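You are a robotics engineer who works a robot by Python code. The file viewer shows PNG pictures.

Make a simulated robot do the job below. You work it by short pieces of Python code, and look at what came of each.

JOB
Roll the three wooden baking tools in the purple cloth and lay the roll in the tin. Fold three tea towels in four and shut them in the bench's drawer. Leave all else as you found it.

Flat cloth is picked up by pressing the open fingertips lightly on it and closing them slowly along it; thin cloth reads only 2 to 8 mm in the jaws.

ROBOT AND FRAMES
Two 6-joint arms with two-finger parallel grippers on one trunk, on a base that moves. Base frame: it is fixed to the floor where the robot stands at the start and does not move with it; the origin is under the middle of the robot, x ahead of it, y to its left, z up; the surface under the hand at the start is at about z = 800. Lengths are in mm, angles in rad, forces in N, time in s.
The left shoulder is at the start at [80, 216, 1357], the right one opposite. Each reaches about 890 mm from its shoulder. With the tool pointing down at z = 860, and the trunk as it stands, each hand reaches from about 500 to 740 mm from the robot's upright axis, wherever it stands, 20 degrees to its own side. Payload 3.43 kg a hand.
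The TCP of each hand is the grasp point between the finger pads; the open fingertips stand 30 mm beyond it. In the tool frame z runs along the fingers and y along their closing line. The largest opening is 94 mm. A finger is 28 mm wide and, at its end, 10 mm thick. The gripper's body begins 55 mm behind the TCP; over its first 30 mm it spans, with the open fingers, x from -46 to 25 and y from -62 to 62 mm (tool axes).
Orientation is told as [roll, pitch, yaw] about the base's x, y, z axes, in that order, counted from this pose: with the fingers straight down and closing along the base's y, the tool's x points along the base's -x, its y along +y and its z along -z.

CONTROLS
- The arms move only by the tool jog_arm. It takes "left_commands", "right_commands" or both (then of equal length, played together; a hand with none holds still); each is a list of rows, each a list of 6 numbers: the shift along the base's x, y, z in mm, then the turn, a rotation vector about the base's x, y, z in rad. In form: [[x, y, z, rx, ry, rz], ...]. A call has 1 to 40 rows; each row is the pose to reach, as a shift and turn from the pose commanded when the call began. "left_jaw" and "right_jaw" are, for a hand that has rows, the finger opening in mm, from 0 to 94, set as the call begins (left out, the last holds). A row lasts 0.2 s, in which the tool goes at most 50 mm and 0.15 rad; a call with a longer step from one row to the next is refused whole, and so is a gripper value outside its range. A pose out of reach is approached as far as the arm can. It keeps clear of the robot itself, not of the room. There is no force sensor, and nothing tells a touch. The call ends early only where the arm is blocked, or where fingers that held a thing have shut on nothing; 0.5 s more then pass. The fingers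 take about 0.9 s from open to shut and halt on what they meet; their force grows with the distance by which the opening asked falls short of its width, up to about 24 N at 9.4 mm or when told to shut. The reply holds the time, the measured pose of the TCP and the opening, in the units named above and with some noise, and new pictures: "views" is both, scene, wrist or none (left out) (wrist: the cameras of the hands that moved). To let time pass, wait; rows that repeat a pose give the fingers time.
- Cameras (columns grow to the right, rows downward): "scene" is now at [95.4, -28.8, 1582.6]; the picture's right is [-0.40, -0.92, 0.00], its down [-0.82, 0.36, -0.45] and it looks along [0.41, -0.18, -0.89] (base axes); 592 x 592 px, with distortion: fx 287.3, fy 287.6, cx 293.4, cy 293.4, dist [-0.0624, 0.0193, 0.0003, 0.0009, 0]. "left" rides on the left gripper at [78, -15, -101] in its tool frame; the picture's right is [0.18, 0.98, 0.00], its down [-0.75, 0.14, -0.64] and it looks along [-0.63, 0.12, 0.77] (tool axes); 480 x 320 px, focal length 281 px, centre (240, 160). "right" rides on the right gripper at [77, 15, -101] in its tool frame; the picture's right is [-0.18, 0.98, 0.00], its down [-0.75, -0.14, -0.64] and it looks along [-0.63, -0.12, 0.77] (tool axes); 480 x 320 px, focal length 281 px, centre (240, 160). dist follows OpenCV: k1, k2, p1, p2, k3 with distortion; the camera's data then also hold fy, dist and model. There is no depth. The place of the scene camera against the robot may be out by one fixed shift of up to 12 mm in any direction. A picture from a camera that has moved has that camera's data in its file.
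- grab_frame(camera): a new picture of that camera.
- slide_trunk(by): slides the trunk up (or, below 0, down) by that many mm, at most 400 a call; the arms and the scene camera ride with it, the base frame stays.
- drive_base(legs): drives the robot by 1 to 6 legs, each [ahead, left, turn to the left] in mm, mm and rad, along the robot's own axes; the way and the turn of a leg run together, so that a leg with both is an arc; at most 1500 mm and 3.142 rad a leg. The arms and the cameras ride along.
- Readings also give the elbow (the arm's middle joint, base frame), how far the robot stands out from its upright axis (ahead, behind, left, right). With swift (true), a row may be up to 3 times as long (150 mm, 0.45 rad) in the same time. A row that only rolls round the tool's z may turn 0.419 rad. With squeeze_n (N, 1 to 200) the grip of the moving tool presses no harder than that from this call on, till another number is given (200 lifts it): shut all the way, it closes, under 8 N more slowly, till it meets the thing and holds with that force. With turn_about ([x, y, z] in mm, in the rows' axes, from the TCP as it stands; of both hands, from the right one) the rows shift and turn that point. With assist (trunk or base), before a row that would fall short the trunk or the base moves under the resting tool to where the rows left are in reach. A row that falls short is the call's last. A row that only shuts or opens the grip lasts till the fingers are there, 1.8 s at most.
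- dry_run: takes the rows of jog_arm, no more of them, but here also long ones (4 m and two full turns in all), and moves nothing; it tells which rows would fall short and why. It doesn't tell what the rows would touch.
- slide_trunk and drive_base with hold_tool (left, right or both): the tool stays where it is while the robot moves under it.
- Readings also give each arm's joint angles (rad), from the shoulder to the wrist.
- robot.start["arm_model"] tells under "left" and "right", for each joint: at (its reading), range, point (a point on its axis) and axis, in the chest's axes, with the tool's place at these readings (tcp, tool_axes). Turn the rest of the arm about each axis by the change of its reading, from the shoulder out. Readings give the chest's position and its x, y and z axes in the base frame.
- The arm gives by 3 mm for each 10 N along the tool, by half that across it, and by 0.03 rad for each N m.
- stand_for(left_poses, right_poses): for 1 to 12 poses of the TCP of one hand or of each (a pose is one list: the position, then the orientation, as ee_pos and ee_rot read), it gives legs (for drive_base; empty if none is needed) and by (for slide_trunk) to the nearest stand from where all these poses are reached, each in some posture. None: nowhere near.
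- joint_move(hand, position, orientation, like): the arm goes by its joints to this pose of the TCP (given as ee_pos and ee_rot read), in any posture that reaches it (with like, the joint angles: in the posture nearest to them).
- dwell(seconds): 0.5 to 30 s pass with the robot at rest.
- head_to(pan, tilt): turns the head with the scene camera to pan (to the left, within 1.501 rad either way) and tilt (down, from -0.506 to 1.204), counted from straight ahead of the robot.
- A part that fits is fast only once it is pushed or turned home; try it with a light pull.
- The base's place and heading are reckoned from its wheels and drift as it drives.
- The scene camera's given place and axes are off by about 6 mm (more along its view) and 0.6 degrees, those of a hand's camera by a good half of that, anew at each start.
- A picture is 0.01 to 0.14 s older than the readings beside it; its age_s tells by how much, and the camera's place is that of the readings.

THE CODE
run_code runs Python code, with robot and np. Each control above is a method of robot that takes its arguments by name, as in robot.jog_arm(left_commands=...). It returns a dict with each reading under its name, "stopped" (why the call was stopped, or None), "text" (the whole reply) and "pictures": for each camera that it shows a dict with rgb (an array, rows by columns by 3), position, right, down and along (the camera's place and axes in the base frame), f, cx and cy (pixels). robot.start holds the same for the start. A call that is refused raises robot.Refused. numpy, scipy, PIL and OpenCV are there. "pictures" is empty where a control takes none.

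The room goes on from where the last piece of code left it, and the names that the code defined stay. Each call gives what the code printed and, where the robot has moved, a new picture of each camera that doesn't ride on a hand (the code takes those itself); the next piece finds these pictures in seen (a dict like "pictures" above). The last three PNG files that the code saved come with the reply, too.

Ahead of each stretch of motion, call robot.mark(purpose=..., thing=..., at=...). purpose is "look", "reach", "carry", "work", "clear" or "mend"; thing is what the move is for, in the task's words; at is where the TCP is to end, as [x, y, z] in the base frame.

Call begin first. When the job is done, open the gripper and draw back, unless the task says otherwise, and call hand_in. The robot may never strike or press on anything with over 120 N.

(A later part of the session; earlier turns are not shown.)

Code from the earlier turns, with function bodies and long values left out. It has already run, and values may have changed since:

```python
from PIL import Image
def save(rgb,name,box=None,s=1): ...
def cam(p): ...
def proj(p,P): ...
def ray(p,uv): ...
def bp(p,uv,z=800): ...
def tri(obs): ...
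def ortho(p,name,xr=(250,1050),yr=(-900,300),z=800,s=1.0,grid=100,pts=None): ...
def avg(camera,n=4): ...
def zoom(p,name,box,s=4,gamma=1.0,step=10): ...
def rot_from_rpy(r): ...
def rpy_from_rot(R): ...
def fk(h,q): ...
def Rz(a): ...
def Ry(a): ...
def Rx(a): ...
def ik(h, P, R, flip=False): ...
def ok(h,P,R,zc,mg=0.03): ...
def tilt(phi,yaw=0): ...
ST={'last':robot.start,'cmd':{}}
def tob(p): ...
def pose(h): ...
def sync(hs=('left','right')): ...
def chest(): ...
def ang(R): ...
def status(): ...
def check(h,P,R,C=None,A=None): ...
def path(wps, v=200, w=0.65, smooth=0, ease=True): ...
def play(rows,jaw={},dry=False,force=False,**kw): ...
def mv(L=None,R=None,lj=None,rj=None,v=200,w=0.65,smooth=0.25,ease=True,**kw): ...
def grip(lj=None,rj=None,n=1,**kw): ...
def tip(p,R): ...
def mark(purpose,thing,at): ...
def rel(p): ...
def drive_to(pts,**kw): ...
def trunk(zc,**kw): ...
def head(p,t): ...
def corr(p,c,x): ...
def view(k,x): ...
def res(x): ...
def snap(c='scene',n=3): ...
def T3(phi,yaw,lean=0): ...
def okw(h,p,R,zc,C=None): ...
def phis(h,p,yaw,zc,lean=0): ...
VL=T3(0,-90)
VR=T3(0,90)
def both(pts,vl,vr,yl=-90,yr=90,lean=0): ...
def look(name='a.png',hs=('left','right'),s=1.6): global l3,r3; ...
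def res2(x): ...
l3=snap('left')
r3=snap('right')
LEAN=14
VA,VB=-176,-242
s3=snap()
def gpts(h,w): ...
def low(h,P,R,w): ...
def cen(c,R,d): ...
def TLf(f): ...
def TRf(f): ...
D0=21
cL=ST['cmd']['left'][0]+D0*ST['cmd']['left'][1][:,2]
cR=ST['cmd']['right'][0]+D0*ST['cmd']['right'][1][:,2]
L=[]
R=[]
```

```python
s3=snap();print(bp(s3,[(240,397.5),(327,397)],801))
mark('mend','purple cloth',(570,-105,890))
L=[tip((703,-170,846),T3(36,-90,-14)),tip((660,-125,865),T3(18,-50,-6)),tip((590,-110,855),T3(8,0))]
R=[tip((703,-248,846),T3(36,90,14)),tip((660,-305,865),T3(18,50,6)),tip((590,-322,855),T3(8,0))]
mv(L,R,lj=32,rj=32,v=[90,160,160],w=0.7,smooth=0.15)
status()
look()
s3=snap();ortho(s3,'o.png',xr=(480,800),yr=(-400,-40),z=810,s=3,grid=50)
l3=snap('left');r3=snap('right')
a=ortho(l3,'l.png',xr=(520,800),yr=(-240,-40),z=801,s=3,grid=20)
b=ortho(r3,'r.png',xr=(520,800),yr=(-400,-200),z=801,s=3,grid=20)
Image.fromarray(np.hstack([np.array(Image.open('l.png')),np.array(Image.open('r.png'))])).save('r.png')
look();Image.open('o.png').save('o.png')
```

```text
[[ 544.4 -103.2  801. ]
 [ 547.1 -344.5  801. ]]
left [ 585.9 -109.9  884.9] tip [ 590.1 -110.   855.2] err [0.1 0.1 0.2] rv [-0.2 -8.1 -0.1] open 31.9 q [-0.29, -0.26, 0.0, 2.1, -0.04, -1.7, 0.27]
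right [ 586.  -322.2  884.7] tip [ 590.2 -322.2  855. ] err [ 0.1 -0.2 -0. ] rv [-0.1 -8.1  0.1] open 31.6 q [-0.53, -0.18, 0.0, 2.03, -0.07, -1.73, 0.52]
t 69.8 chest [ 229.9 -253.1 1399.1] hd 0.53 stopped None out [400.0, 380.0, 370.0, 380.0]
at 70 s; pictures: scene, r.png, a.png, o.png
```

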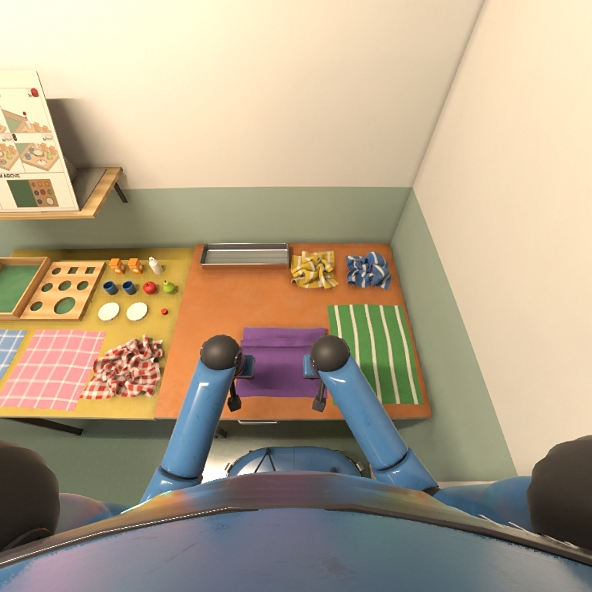

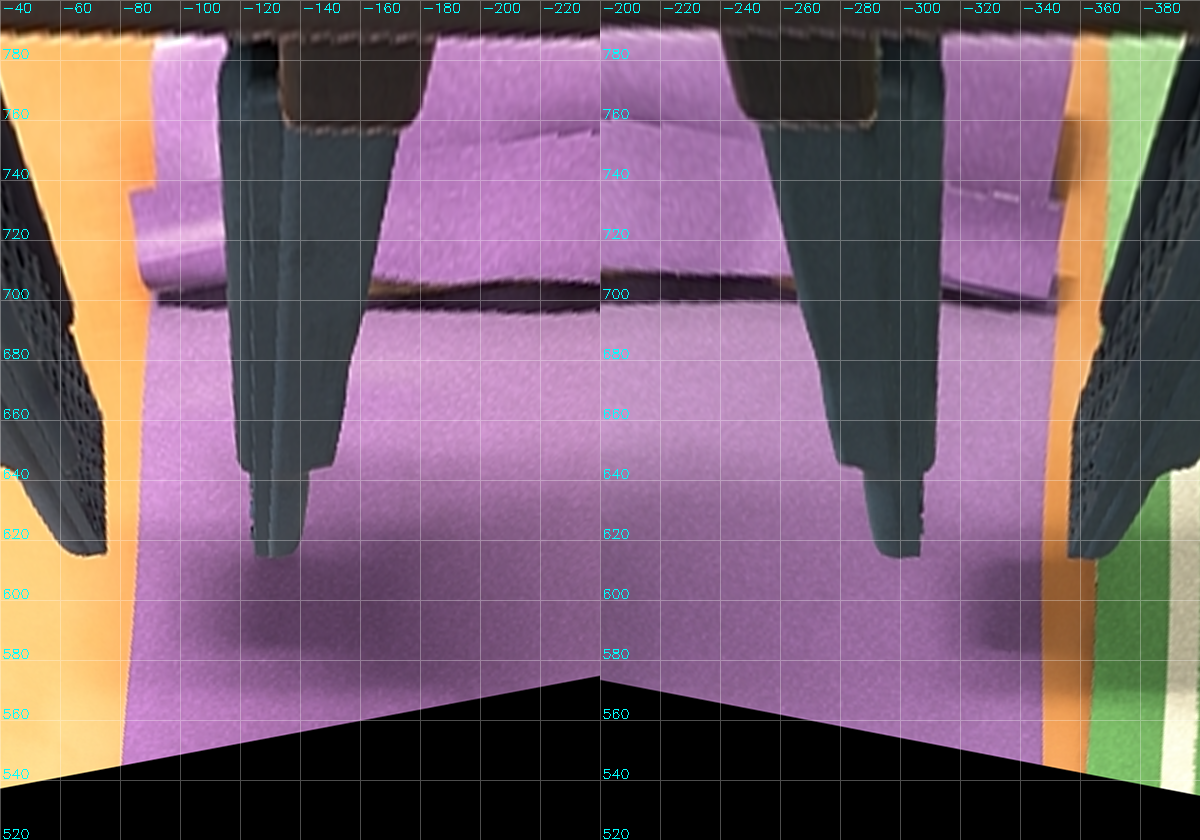

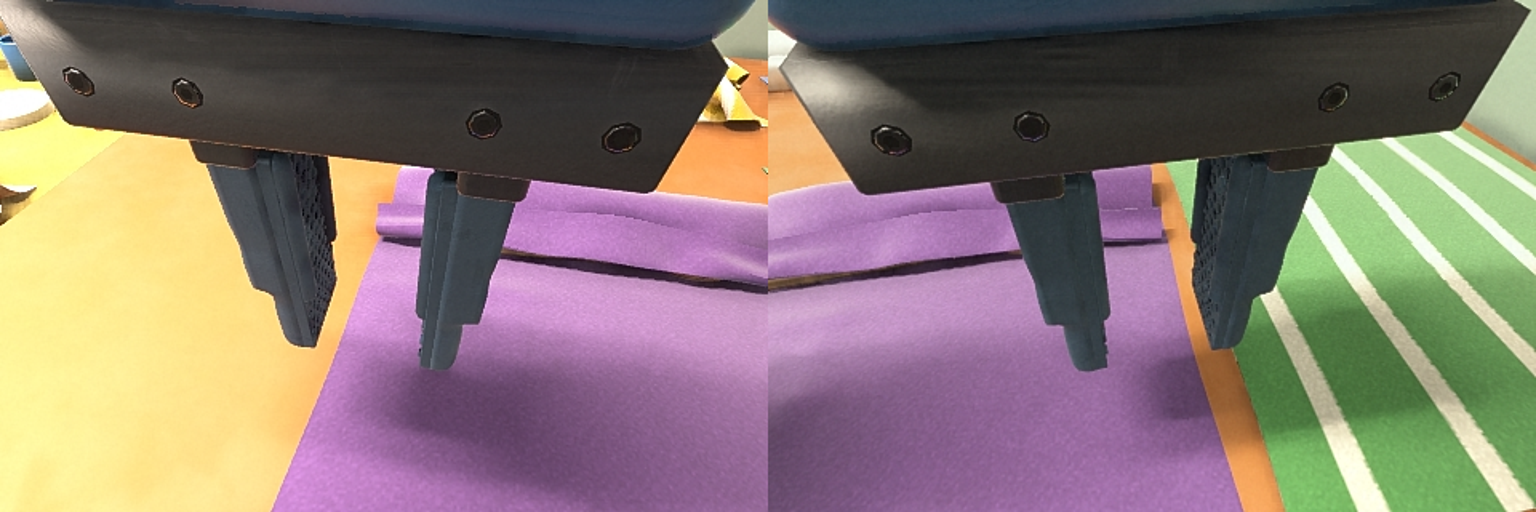

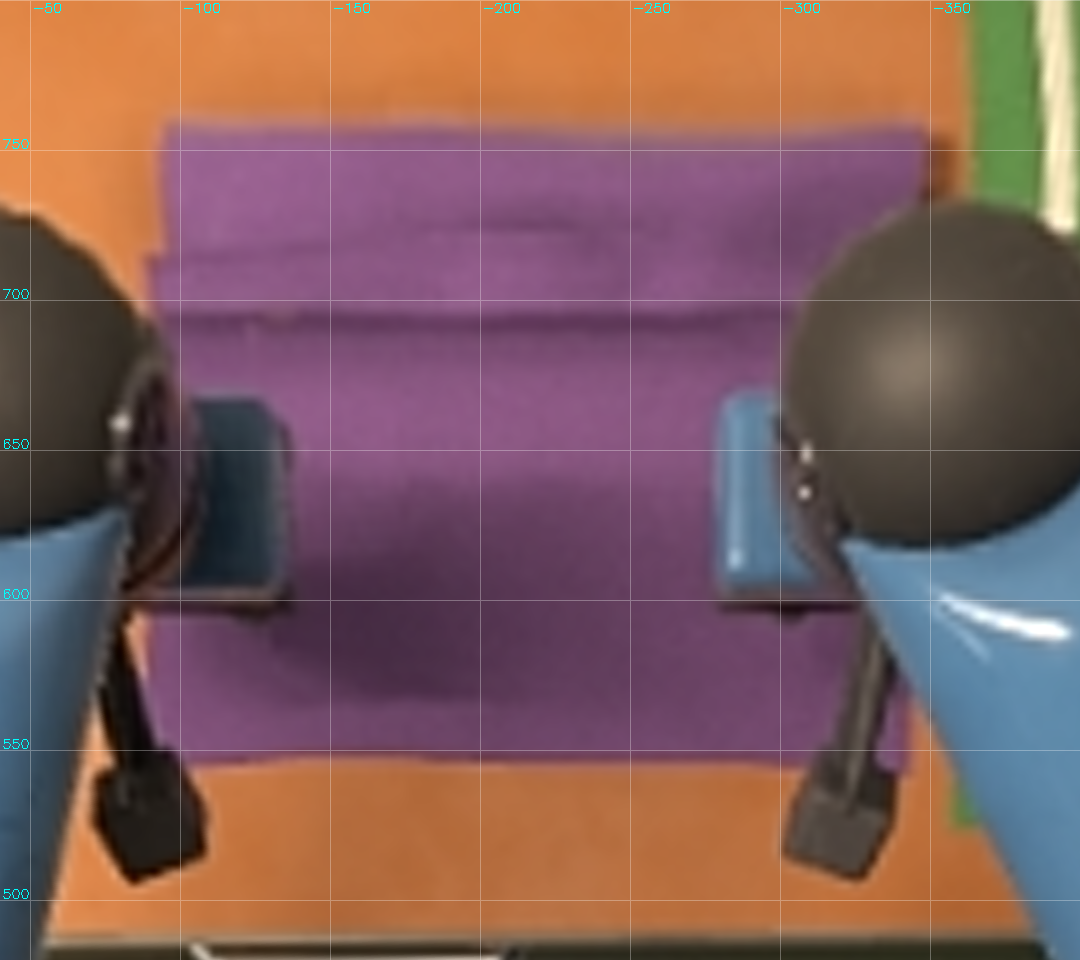

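```python
TT=T3(20,0)
mark('reach','purple cloth',(557,-108,831))
mv([tip((568,-108,825),TT),tip((567,-108,809),TT),tip((567,-108,802.5),TT)],[tip((568,-321,825),TT),tip((567,-321,809),TT),tip((567,-321,802.5),TT)],v=[110,70,25],smooth=0.1)
status()
look('b.png')
```

```text
left [ 557.1 -108.4  834.6] tip [ 567.6 -108.5  806.5] err [ 0.4 -0.4  3.9] rv [ -0.1 -20.4  -0.1] open 31.9 q [-0.39, -0.45, 0.0, 2.04, -0.13, -1.26, 0.4]
right [ 556.9 -320.3  834. ] tip [ 567.3 -320.4  805.9] err [0.2 0.7 3.3] rv [ -0.  -20.3  -0.1] open 31.6 q [-0.69, -0.35, 0.0, 1.97, -0.23, -1.35, 0.72]
t 71.4 chest [ 228.5 -253.4 1399.3] hd 0.53 stopped None out [350.0, 380.0, 370.0, 380.0]
at 71 s; pictures: scene, b.png
```

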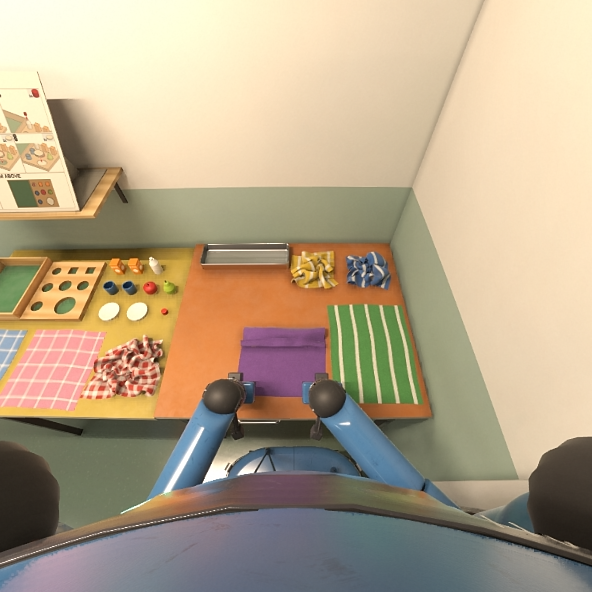

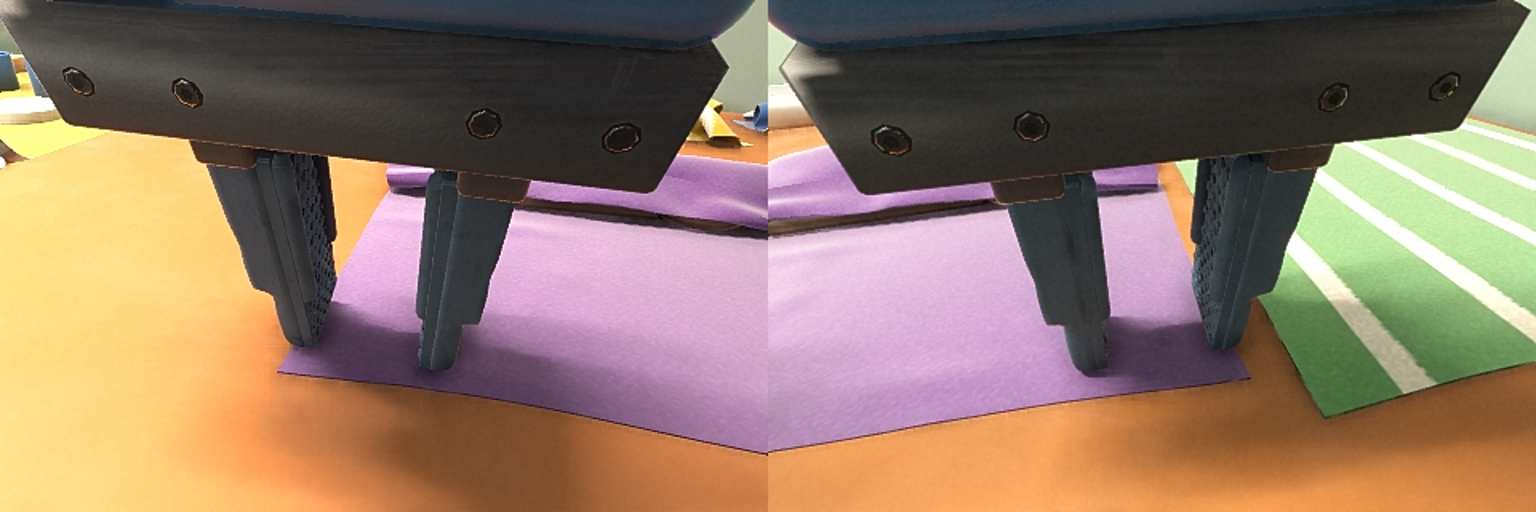

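```python
mark('work','purple cloth',(557,-121,832))
rows={'left':[tip((567,-108-d,804),TT) for d in(1,4,7,10,13,13,13)],'right':[tip((567,-321+d,803.5),TT) for d in(1,4,7,10,13,13,13)]}
play(rows,{'left':0,'right':0},squeeze_n=7)
status()
look('b.png')
```

```text
left [ 557.  -121.6  834.7] tip [ 567.4 -121.7  806.6] err [ 0.2 -0.6  2.5] rv [ -0.1 -20.4  -0. ] open 8.7 q [-0.45, -0.44, 0.0, 2.04, -0.16, -1.28, 0.46]
right [ 556.3 -307.5  834. ] tip [ 566.7 -307.5  805.9] err [-0.5  0.5  2.3] rv [ -0.  -20.4  -0.1] open 2.0 q [-0.74, -0.33, 0.0, 1.96, -0.24, -1.37, 0.76]
t 73.7 chest [ 229.2 -253.  1399.1] hd 0.53 stopped None out [350.0, 380.0, 370.0, 380.0]
at 74 s; pictures: scene, b.png
```

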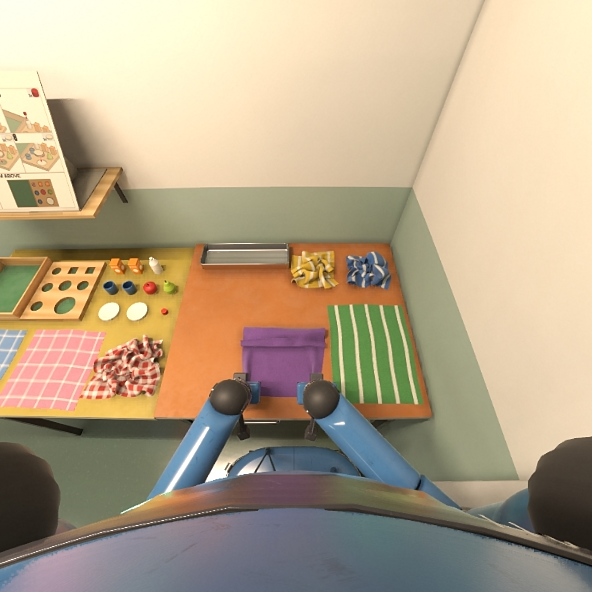

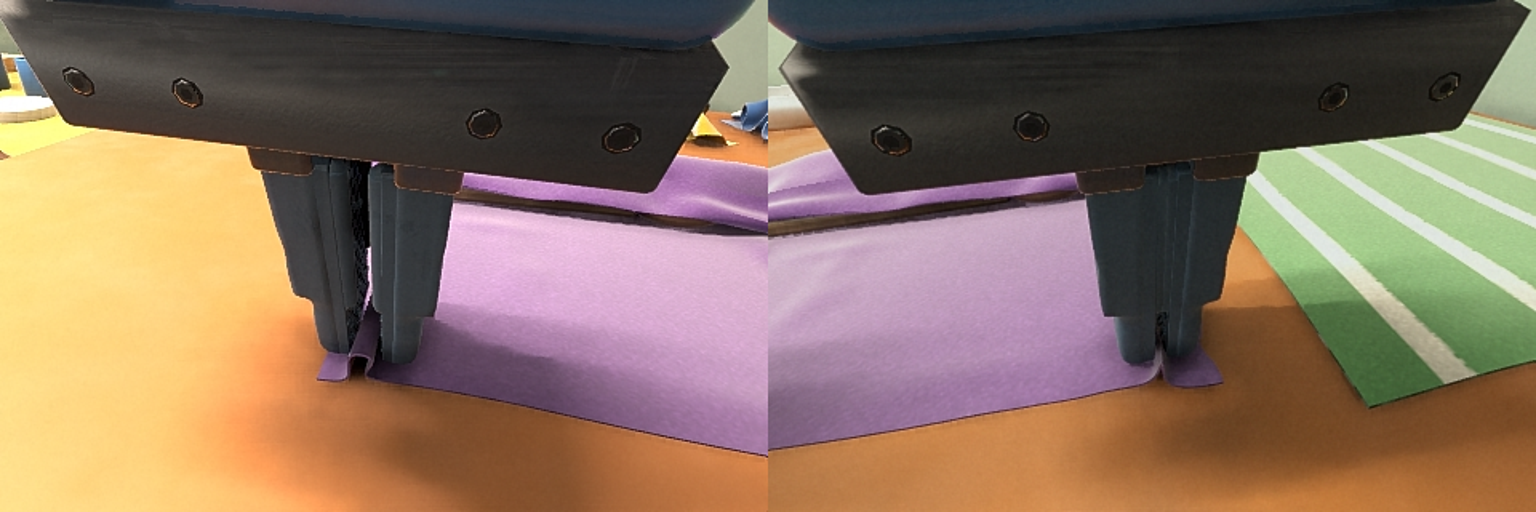

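```python
def both0(pts,vl,vr): return both(pts,vl,vr,0,0)
mark('work','purple cloth',(795,-121,848))
L,R=both0([(572,815,19),(600,858,12),(650,893,3),(700,903,-5),(745,888,-12),(775,855,-16),(783,822,-16)],-121,-308)
mv(L,R,lj=0,rj=0,squeeze_n=20,v=[50,120,130,130,120,100,80],smooth=0.15)
status()
look('b.png')
s3=snap();ortho(s3,'o.png',xr=(600,900),yr=(-400,-40),z=815,s=3,grid=50)
```

```text
CHECK [('left', 8, 'j6=-2.02'), ('left', 9, 'j6=-2.03'), ('left', 10, 'j6=-2.02')] ('right', 9, 'j6=-2.01') 5
Traceback (most recent call last):
  File "code33", line 5, in <module>
    mv(L,R,lj=0,rj=0,squeeze_n=20,v=[50,120,130,130,120,100,80],smooth=0.15)
    ~~^^^^^^^^^^^^^^^^^^^^^^^^^^^^^^^^^^^^^^^^^^^^^^^^^^^^^^^^^^^^^^^^^^^^^^
  File "code6", line 86, in mv
    return play(path(wps,v,w,smooth,ease),jaw,**kw)
  File "code6", line 66, in play
    if not force and not dry: raise Exception('check failed')
                              ^^^^^^^^^^^^^^^^^^^^^^^^^^^^^^^
Exception: check failed
at 74 s; pictures: none, as the robot has not moved
```

```python
mark('work','purple cloth',(792,-121,851))
L,R=both0([(572,815,19),(600,858,14),(650,892,8),(700,900,1),(745,886,-7),(775,855,-14),(783,822,-16)],-121,-308)
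mv(L,R,lj=0,rj=0,squeeze_n=20,v=[50,120,130,130,120,100,80],smooth=0.15)
status()
look('b.png')
s3=snap();ortho(s3,'o.png',xr=(600,900),yr=(-400,-40),z=815,s=3,grid=50)
```

```text
left [ 791.9 -120.6  850.5] tip [ 783.7 -120.5  821.7] err [ 0.7  0.4 -0.3] rv [ 0.2 16.   0.2] open 7.8 q [-0.16, 0.6, 0.0, 0.85, 0.04, -1.73, 0.16]
right [ 791.1 -308.4  850.7] tip [ 782.9 -308.5  821.8] err [-0.2 -0.4 -0.1] rv [-0.1 15.8  0.1] open 1.7 q [-0.28, 0.66, 0.0, 0.76, 0.08, -1.68, 0.29]
t 77.8 chest [ 230.1 -253.  1399.1] hd 0.53 stopped None out [670.0, 380.0, 370.0, 380.0]
at 78 s; pictures: scene, b.png, o.png
```

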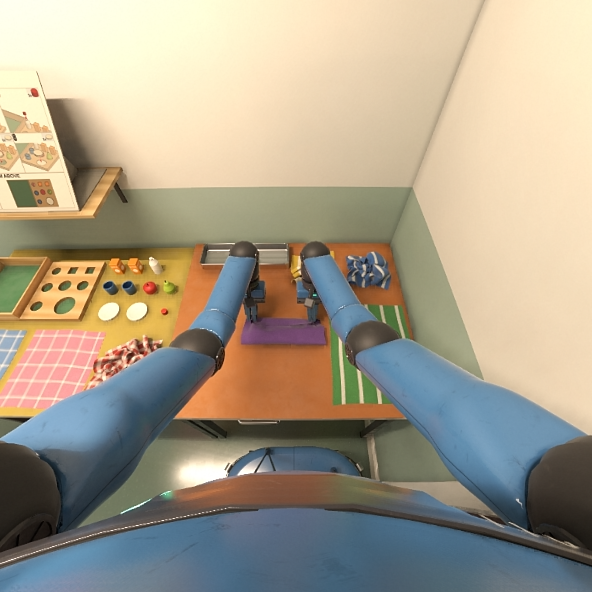

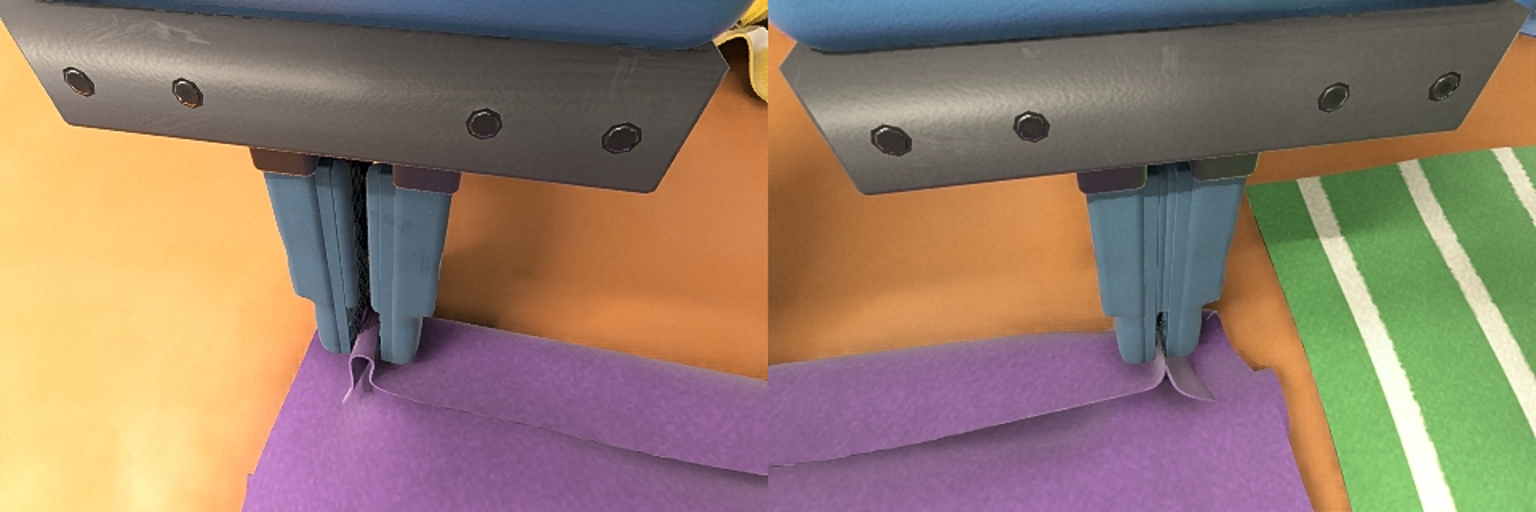

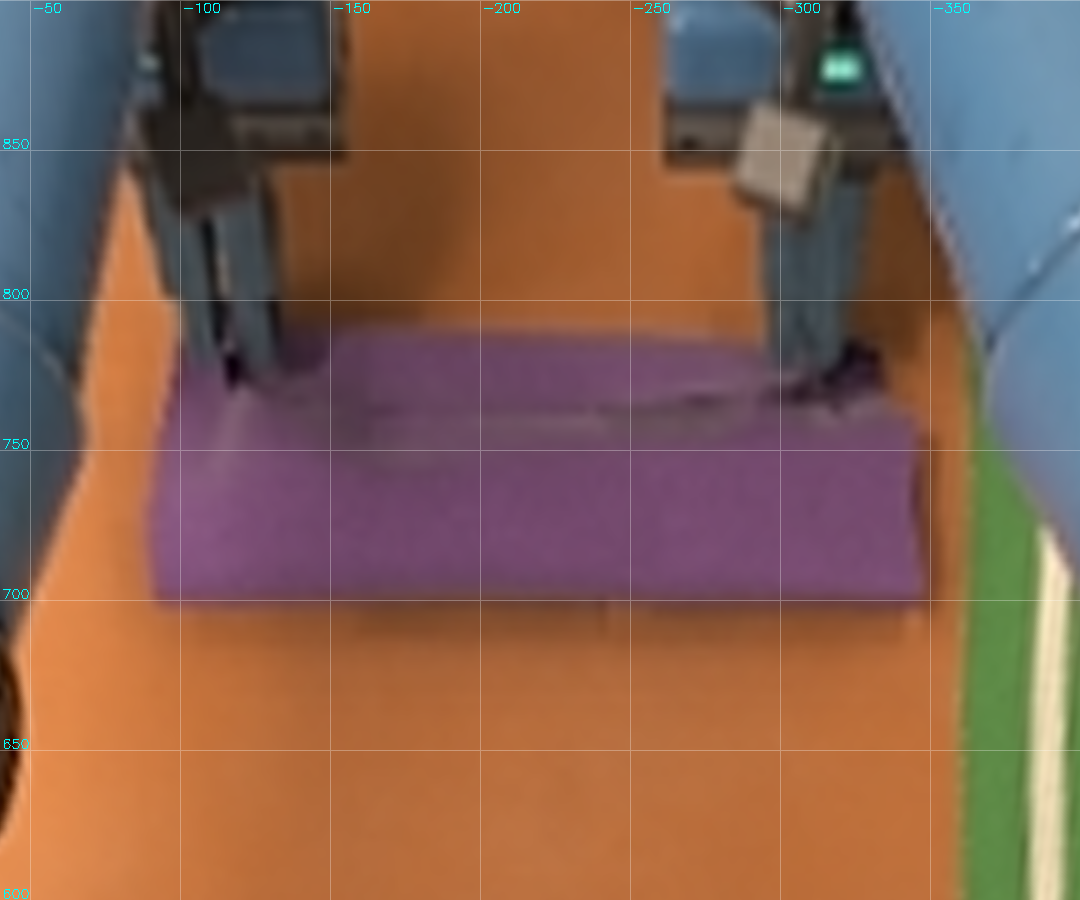

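```python
mark('work','purple cloth',(832,-121,838))
L,R=both0([(787,809,-15)],-121,-308);mv(L,R,v=60)
grip(16,16,n=1)
look('b.png')
L,R=both0([(822,808,-10),(835,815,-5),(825,850,0)],-121,-308);mv(L,R,v=70,smooth=0.1)
status()
look('a.png')
s3=snap();ortho(s3,'o.png',xr=(600,900),yr=(-400,-40),z=810,s=3,grid=50)
```

```text
left [ 825.7 -121.   879.8] tip [ 825.5 -121.1  849.8] err [ 0.7 -0.  -0.2] rv [-0.2  0.3  0.1] open 16.0 q [-0.17, 0.5, 0.0, 1.14, 0.0, -1.65, 0.16]
right [ 825.1 -307.9  879.7] tip [ 825.1 -307.8  849.7] err [ 0.1  0.1 -0.3] rv [0.1 0.  0.1] open 15.7 q [-0.29, 0.54, 0.0, 1.07, 0.0, -1.61, 0.3]
t 82.4 chest [ 230.  -253.2 1399.1] hd 0.53 stopped None out [640.0, 380.0, 370.0, 380.0]
at 82 s; pictures: scene, b.png, a.png, o.png
```

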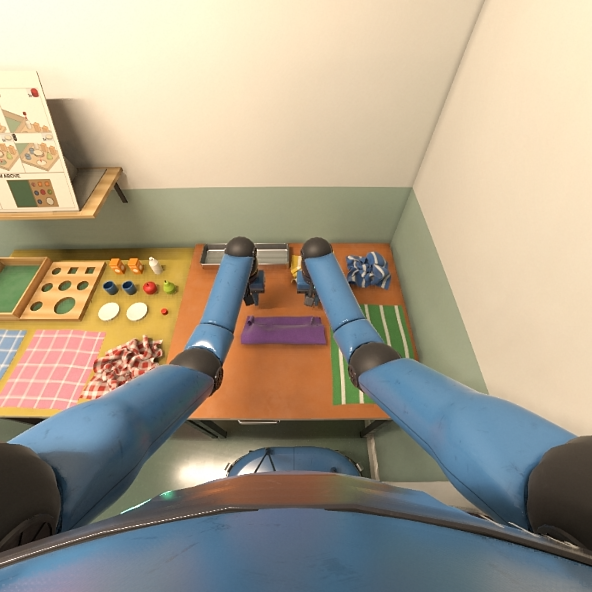

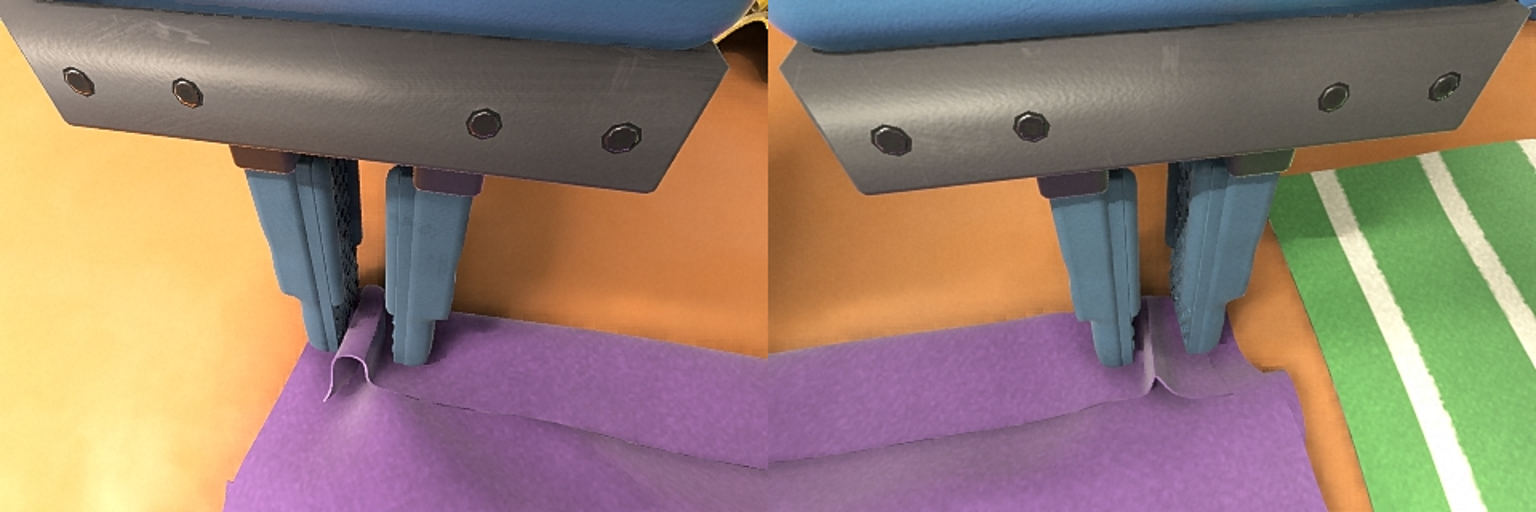

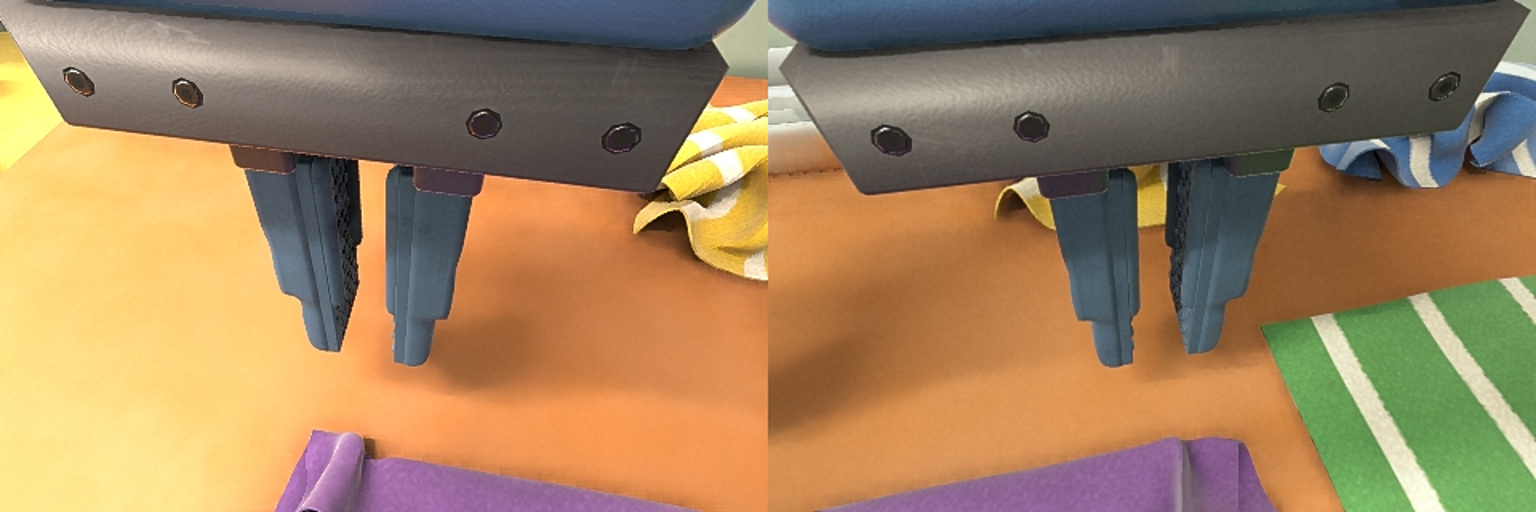

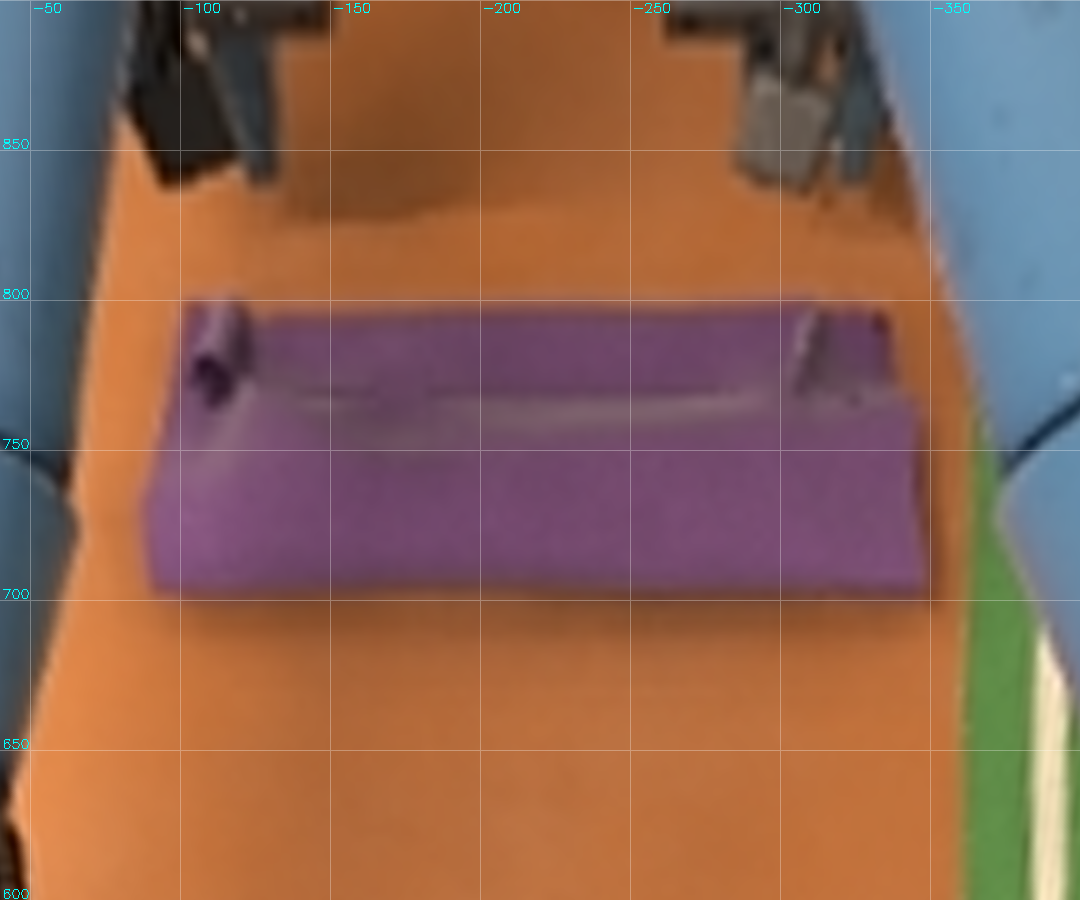

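```python
for z in(200,300,400): print(z,bp(s3,[(226,470),(238,456),(262,447),(293,445),(325,447),(350,457),(363,470)],z)[:,:2].round().tolist())
C0,A=chest()
for dv,du in((0,0),(30,20),(60,20)):
  for zc in(1150,1200,1250):
    C=np.array([C0[0]+du,C0[1]+dv,zc])
    def rg(h,p,yaw):
        a=[f for f in range(-20,70) if okw(h,p,T3(f,yaw),zc,C)];return (min(a),max(a)) if a else None
    print(dv,du,zc,'R',rg('right',(1055,-185,820),90),rg('right',(1030,-185,885),90),'L',rg('left',(1055,45,820),-90),'start',rg('right',(732,-330,801),90),rg('right',(732,-330,880),90))
ortho(s3,'o.png',xr=(950,1150),yr=(-300,130),z=831,s=3,grid=50)
```

```text
200 [[383.0, 37.0], [438.0, -9.0], [475.0, -112.0], [484.0, -250.0], [476.0, -392.0], [436.0, -499.0], [386.0, -550.0]]
300 [[381.0, 17.0], [432.0, -26.0], [466.0, -122.0], [474.0, -250.0], [467.0, -382.0], [430.0, -481.0], [383.0, -529.0]]
400 [[378.0, -4.0], [425.0, -44.0], [457.0, -132.0], [465.0, -250.0], [458.0, -372.0], [424.0, -464.0], [380.0, -508.0]]
0 0 1150 R (37, 69) (26, 69) L (20, 54) start (26, 69) (40, 69)
0 0 1200 R (43, 69) (28, 69) L (23, 69) start (18, 69) (31, 69)
0 0 1250 R None (31, 69) L (28, 69) start (6, 69) (22, 69)
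30 20 1150 R (26, 65) (17, 62) L (14, 47) start (27, 69) (41, 69)
30 20 1200 R (30, 69) (19, 69) L (17, 69) start (18, 69) (31, 69)
30 20 1250 R (37, 69) (21, 69) L (21, 69) start (8, 69) (23, 69)
60 20 1150 R (23, 60) (14, 58) L (14, 47) start (26, 69) (40, 69)
60 20 1200 R (26, 69) (16, 69) L (16, 69) start (18, 69) (31, 69)
60 20 1250 R (32, 69) (18, 69) L (20, 69) start (8, 69) (23, 69)
at 82 s; pictures: o.png
```

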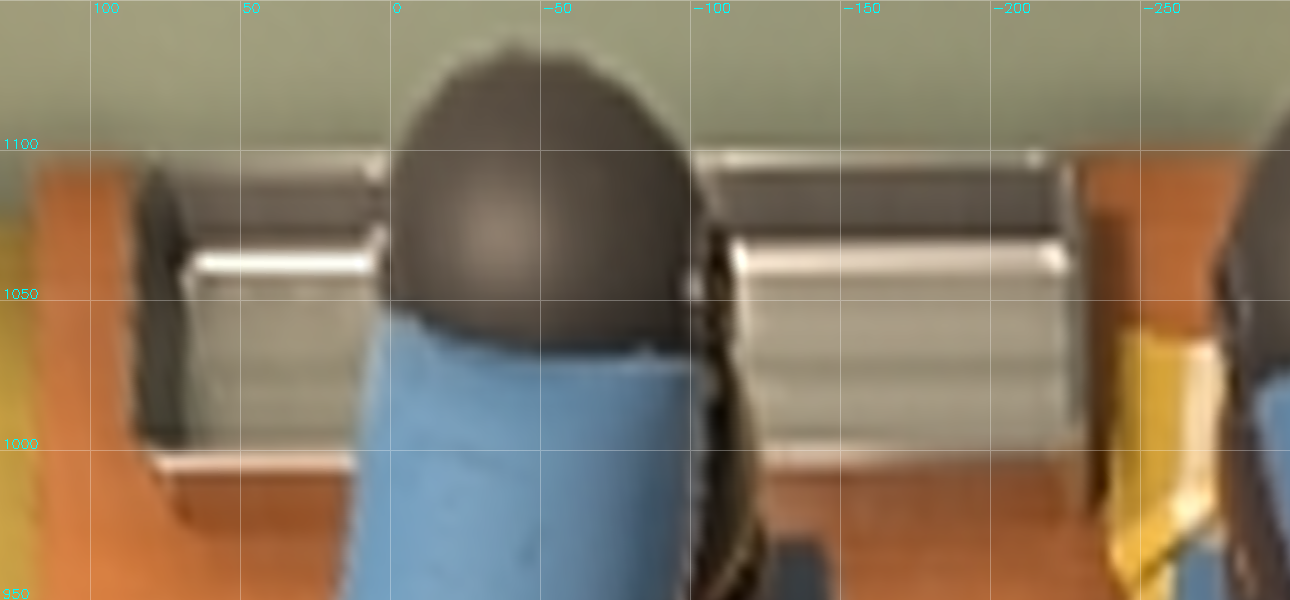

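```python
mark('reach','purple cloth roll',(732,-98,872))
mv([tip((780,-95,862),T3(3,-45)),tip((732,-98,845),VL)],[tip((780,-335,862),T3(3,45)),tip((732,-335,845),VR)],lj=76,rj=76,v=150,w=0.7)
status()
look('b.png')
l3=snap('left');r3=snap('right')
a=ortho(l3,'l.png',xr=(670,830),yr=(-200,-60),z=808,s=4.5,grid=20)
b=ortho(r3,'r.png',xr=(670,830),yr=(-370,-230),z=808,s=4.5,grid=20)
Image.fromarray(np.hstack([np.array(Image.open('l.png')),np.array(Image.open('r.png'))])).save('r.png')
look('b.png')
```

```text
left [732.2 -98.3 874.9] tip [732.3 -98.4 844.9] err [ 0.2 -0.3 -0.1] rv [ -0.   -0.2 -90.3] open 76.4 q [-0.15, 0.21, 0.0, 1.57, 0.0, -1.77, -1.43]
right [ 732.2 -334.9  875. ] tip [ 732.3 -334.9  845. ] err [0.2 0.1 0. ] rv [-0.  -0.2 90. ] open 75.6 q [-0.3, 0.24, 0.0, 1.52, 0.0, -1.76, -1.26]
t 85.5 chest [ 229.9 -253.2 1399.1] hd 0.53 stopped None out [560.0, 380.0, 370.0, 380.0]
at 85 s; pictures: scene, l.png, r.png, b.png
```

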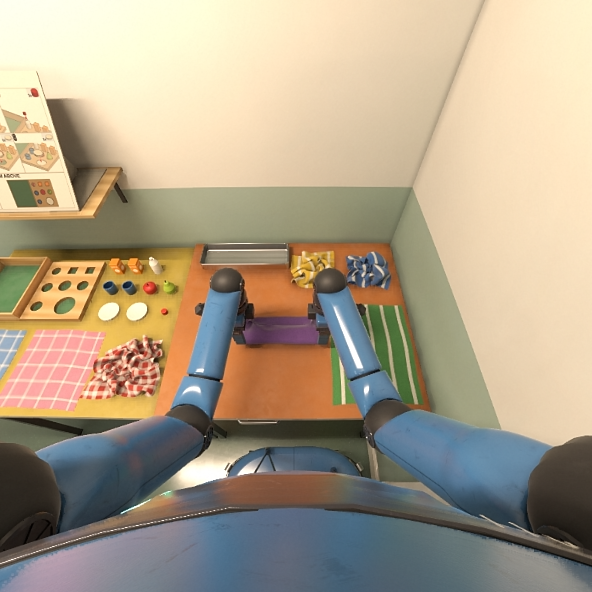

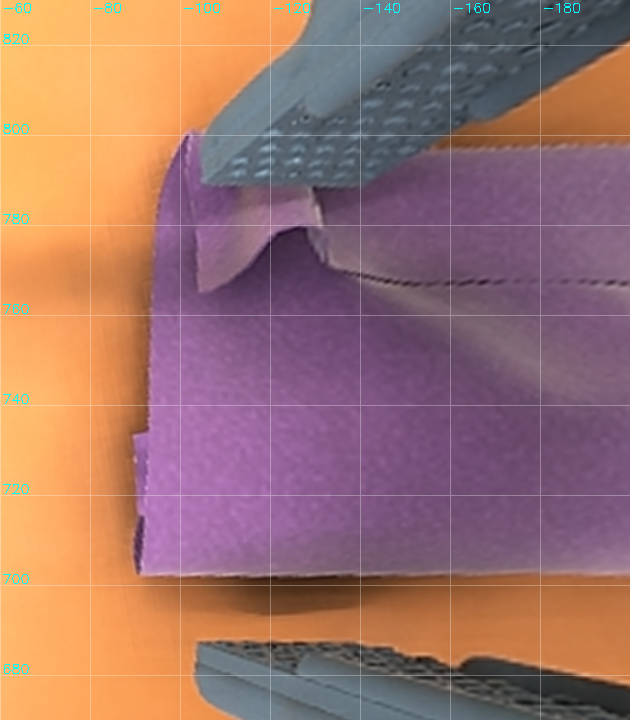

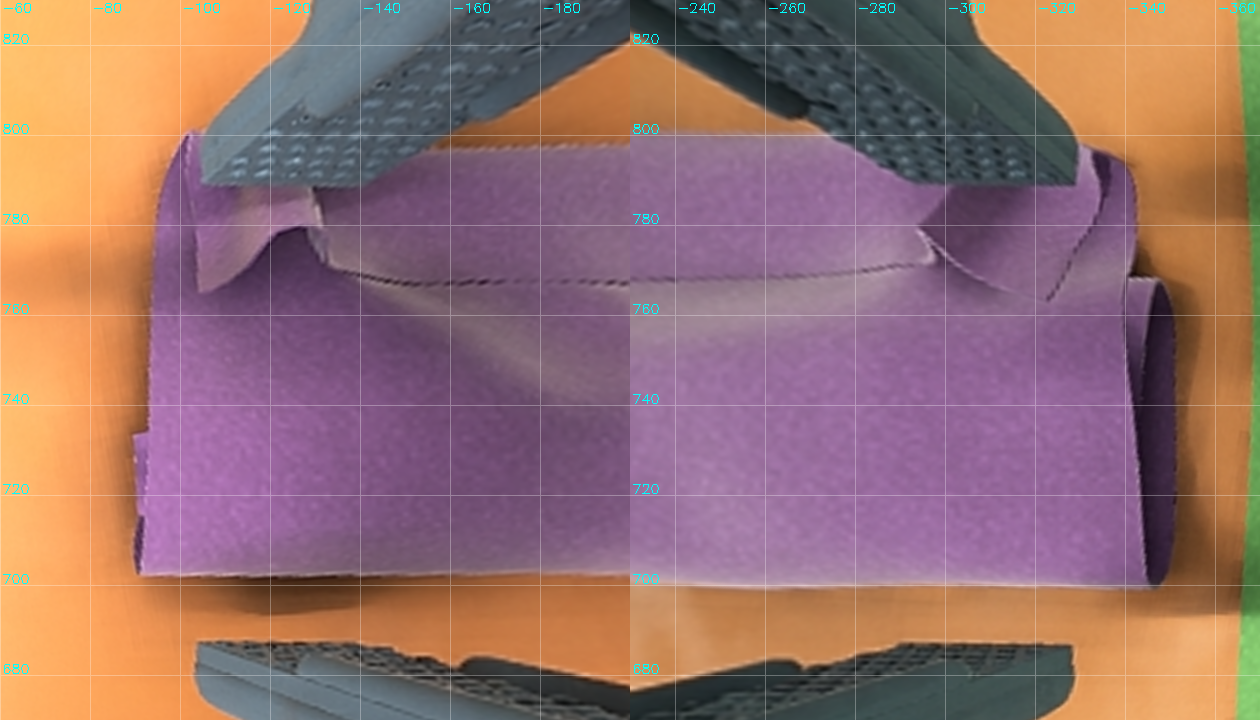

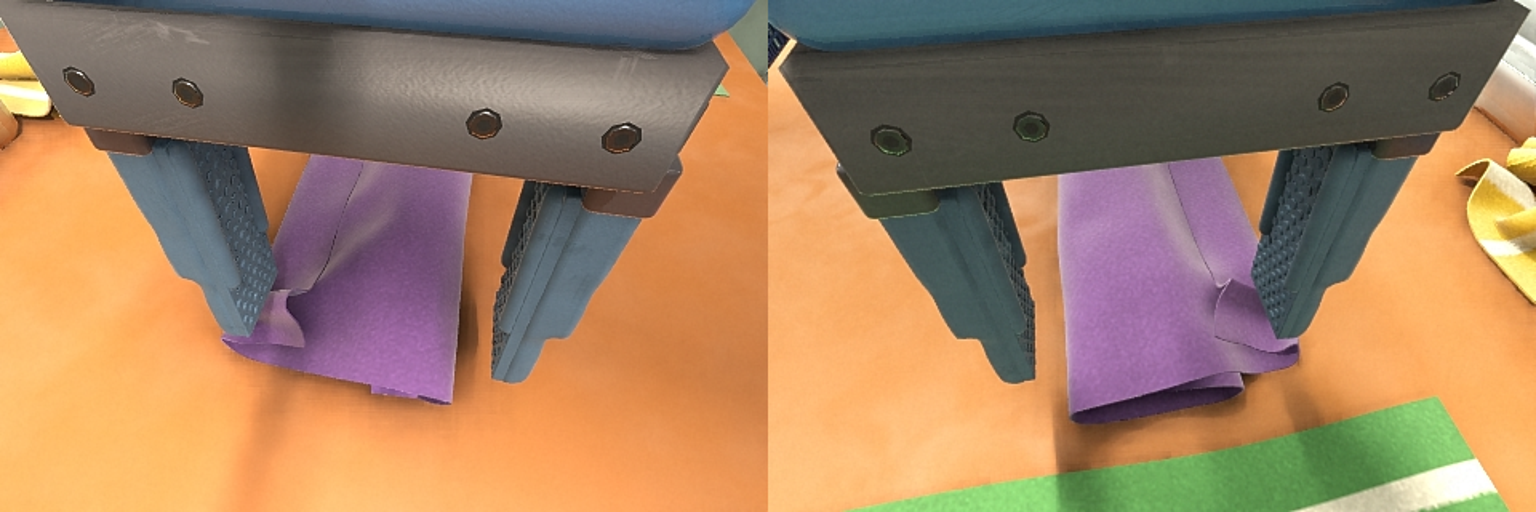

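```python
mark('reach','purple cloth roll',(733,-100,832))
mv([tip((733,-100,815),VL),tip((733,-100,802),VL)],[tip((733,-329,815),VR),tip((733,-329,802),VR)],v=[80,40],smooth=0)
status()
look('b.png')
rows={'left':[tip((733,-100-d,802),VL) for d in np.linspace(0,5,8)],'right':[tip((733,-329+d,802),VR) for d in np.linspace(0,5,8)]}
play(rows,{'left':0,'right':0},squeeze_n=12)
status()
look('a.png')
s3=snap();ortho(s3,'o.png',xr=(600,900),yr=(-400,-40),z=815,s=3,grid=50)
```

```text
left [ 733.7 -100.   832.8] tip [ 733.9 -100.1  802.8] err [ 0.7 -0.   0.8] rv [  0.1  -0.3 -90.2] open 76.2 q [-0.16, 0.21, 0.0, 1.44, 0.0, -1.64, -1.43]
right [ 733.1 -329.2  832.3] tip [ 733.3 -329.1  802.3] err [ 0.1 -0.2  0.3] rv [-0.  -0.3 89.8] open 75.6 q [-0.31, 0.24, 0.0, 1.38, 0.0, -1.62, -1.25]
t 87.0 chest [ 229.6 -253.1 1399.2] hd 0.53 stopped None out [560.0, 380.0, 370.0, 380.0]
left [ 733.3 -102.2  833.5] tip [ 733.4 -101.9  803.5] err [0.3 2.8 1.5] rv [  0.6   0.2 -90.1] open 6.7 q [-0.17, 0.21, 0.0, 1.44, -0.01, -1.64, -1.42]
right [ 732.3 -326.5  832.4] tip [ 732.4 -326.7  802.4] err [-0.7 -2.5  0.4] rv [-0.5  0.1 89.7] open 6.7 q [-0.32, 0.25, 0.0, 1.38, -0.01, -1.62, -1.24]
t 92.0 chest [ 229.  -253.1 1399.1] hd 0.53 stopped None out [550.0, 380.0, 370.0, 380.0]
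at 93 s; pictures: scene, b.png, a.png, o.png
```

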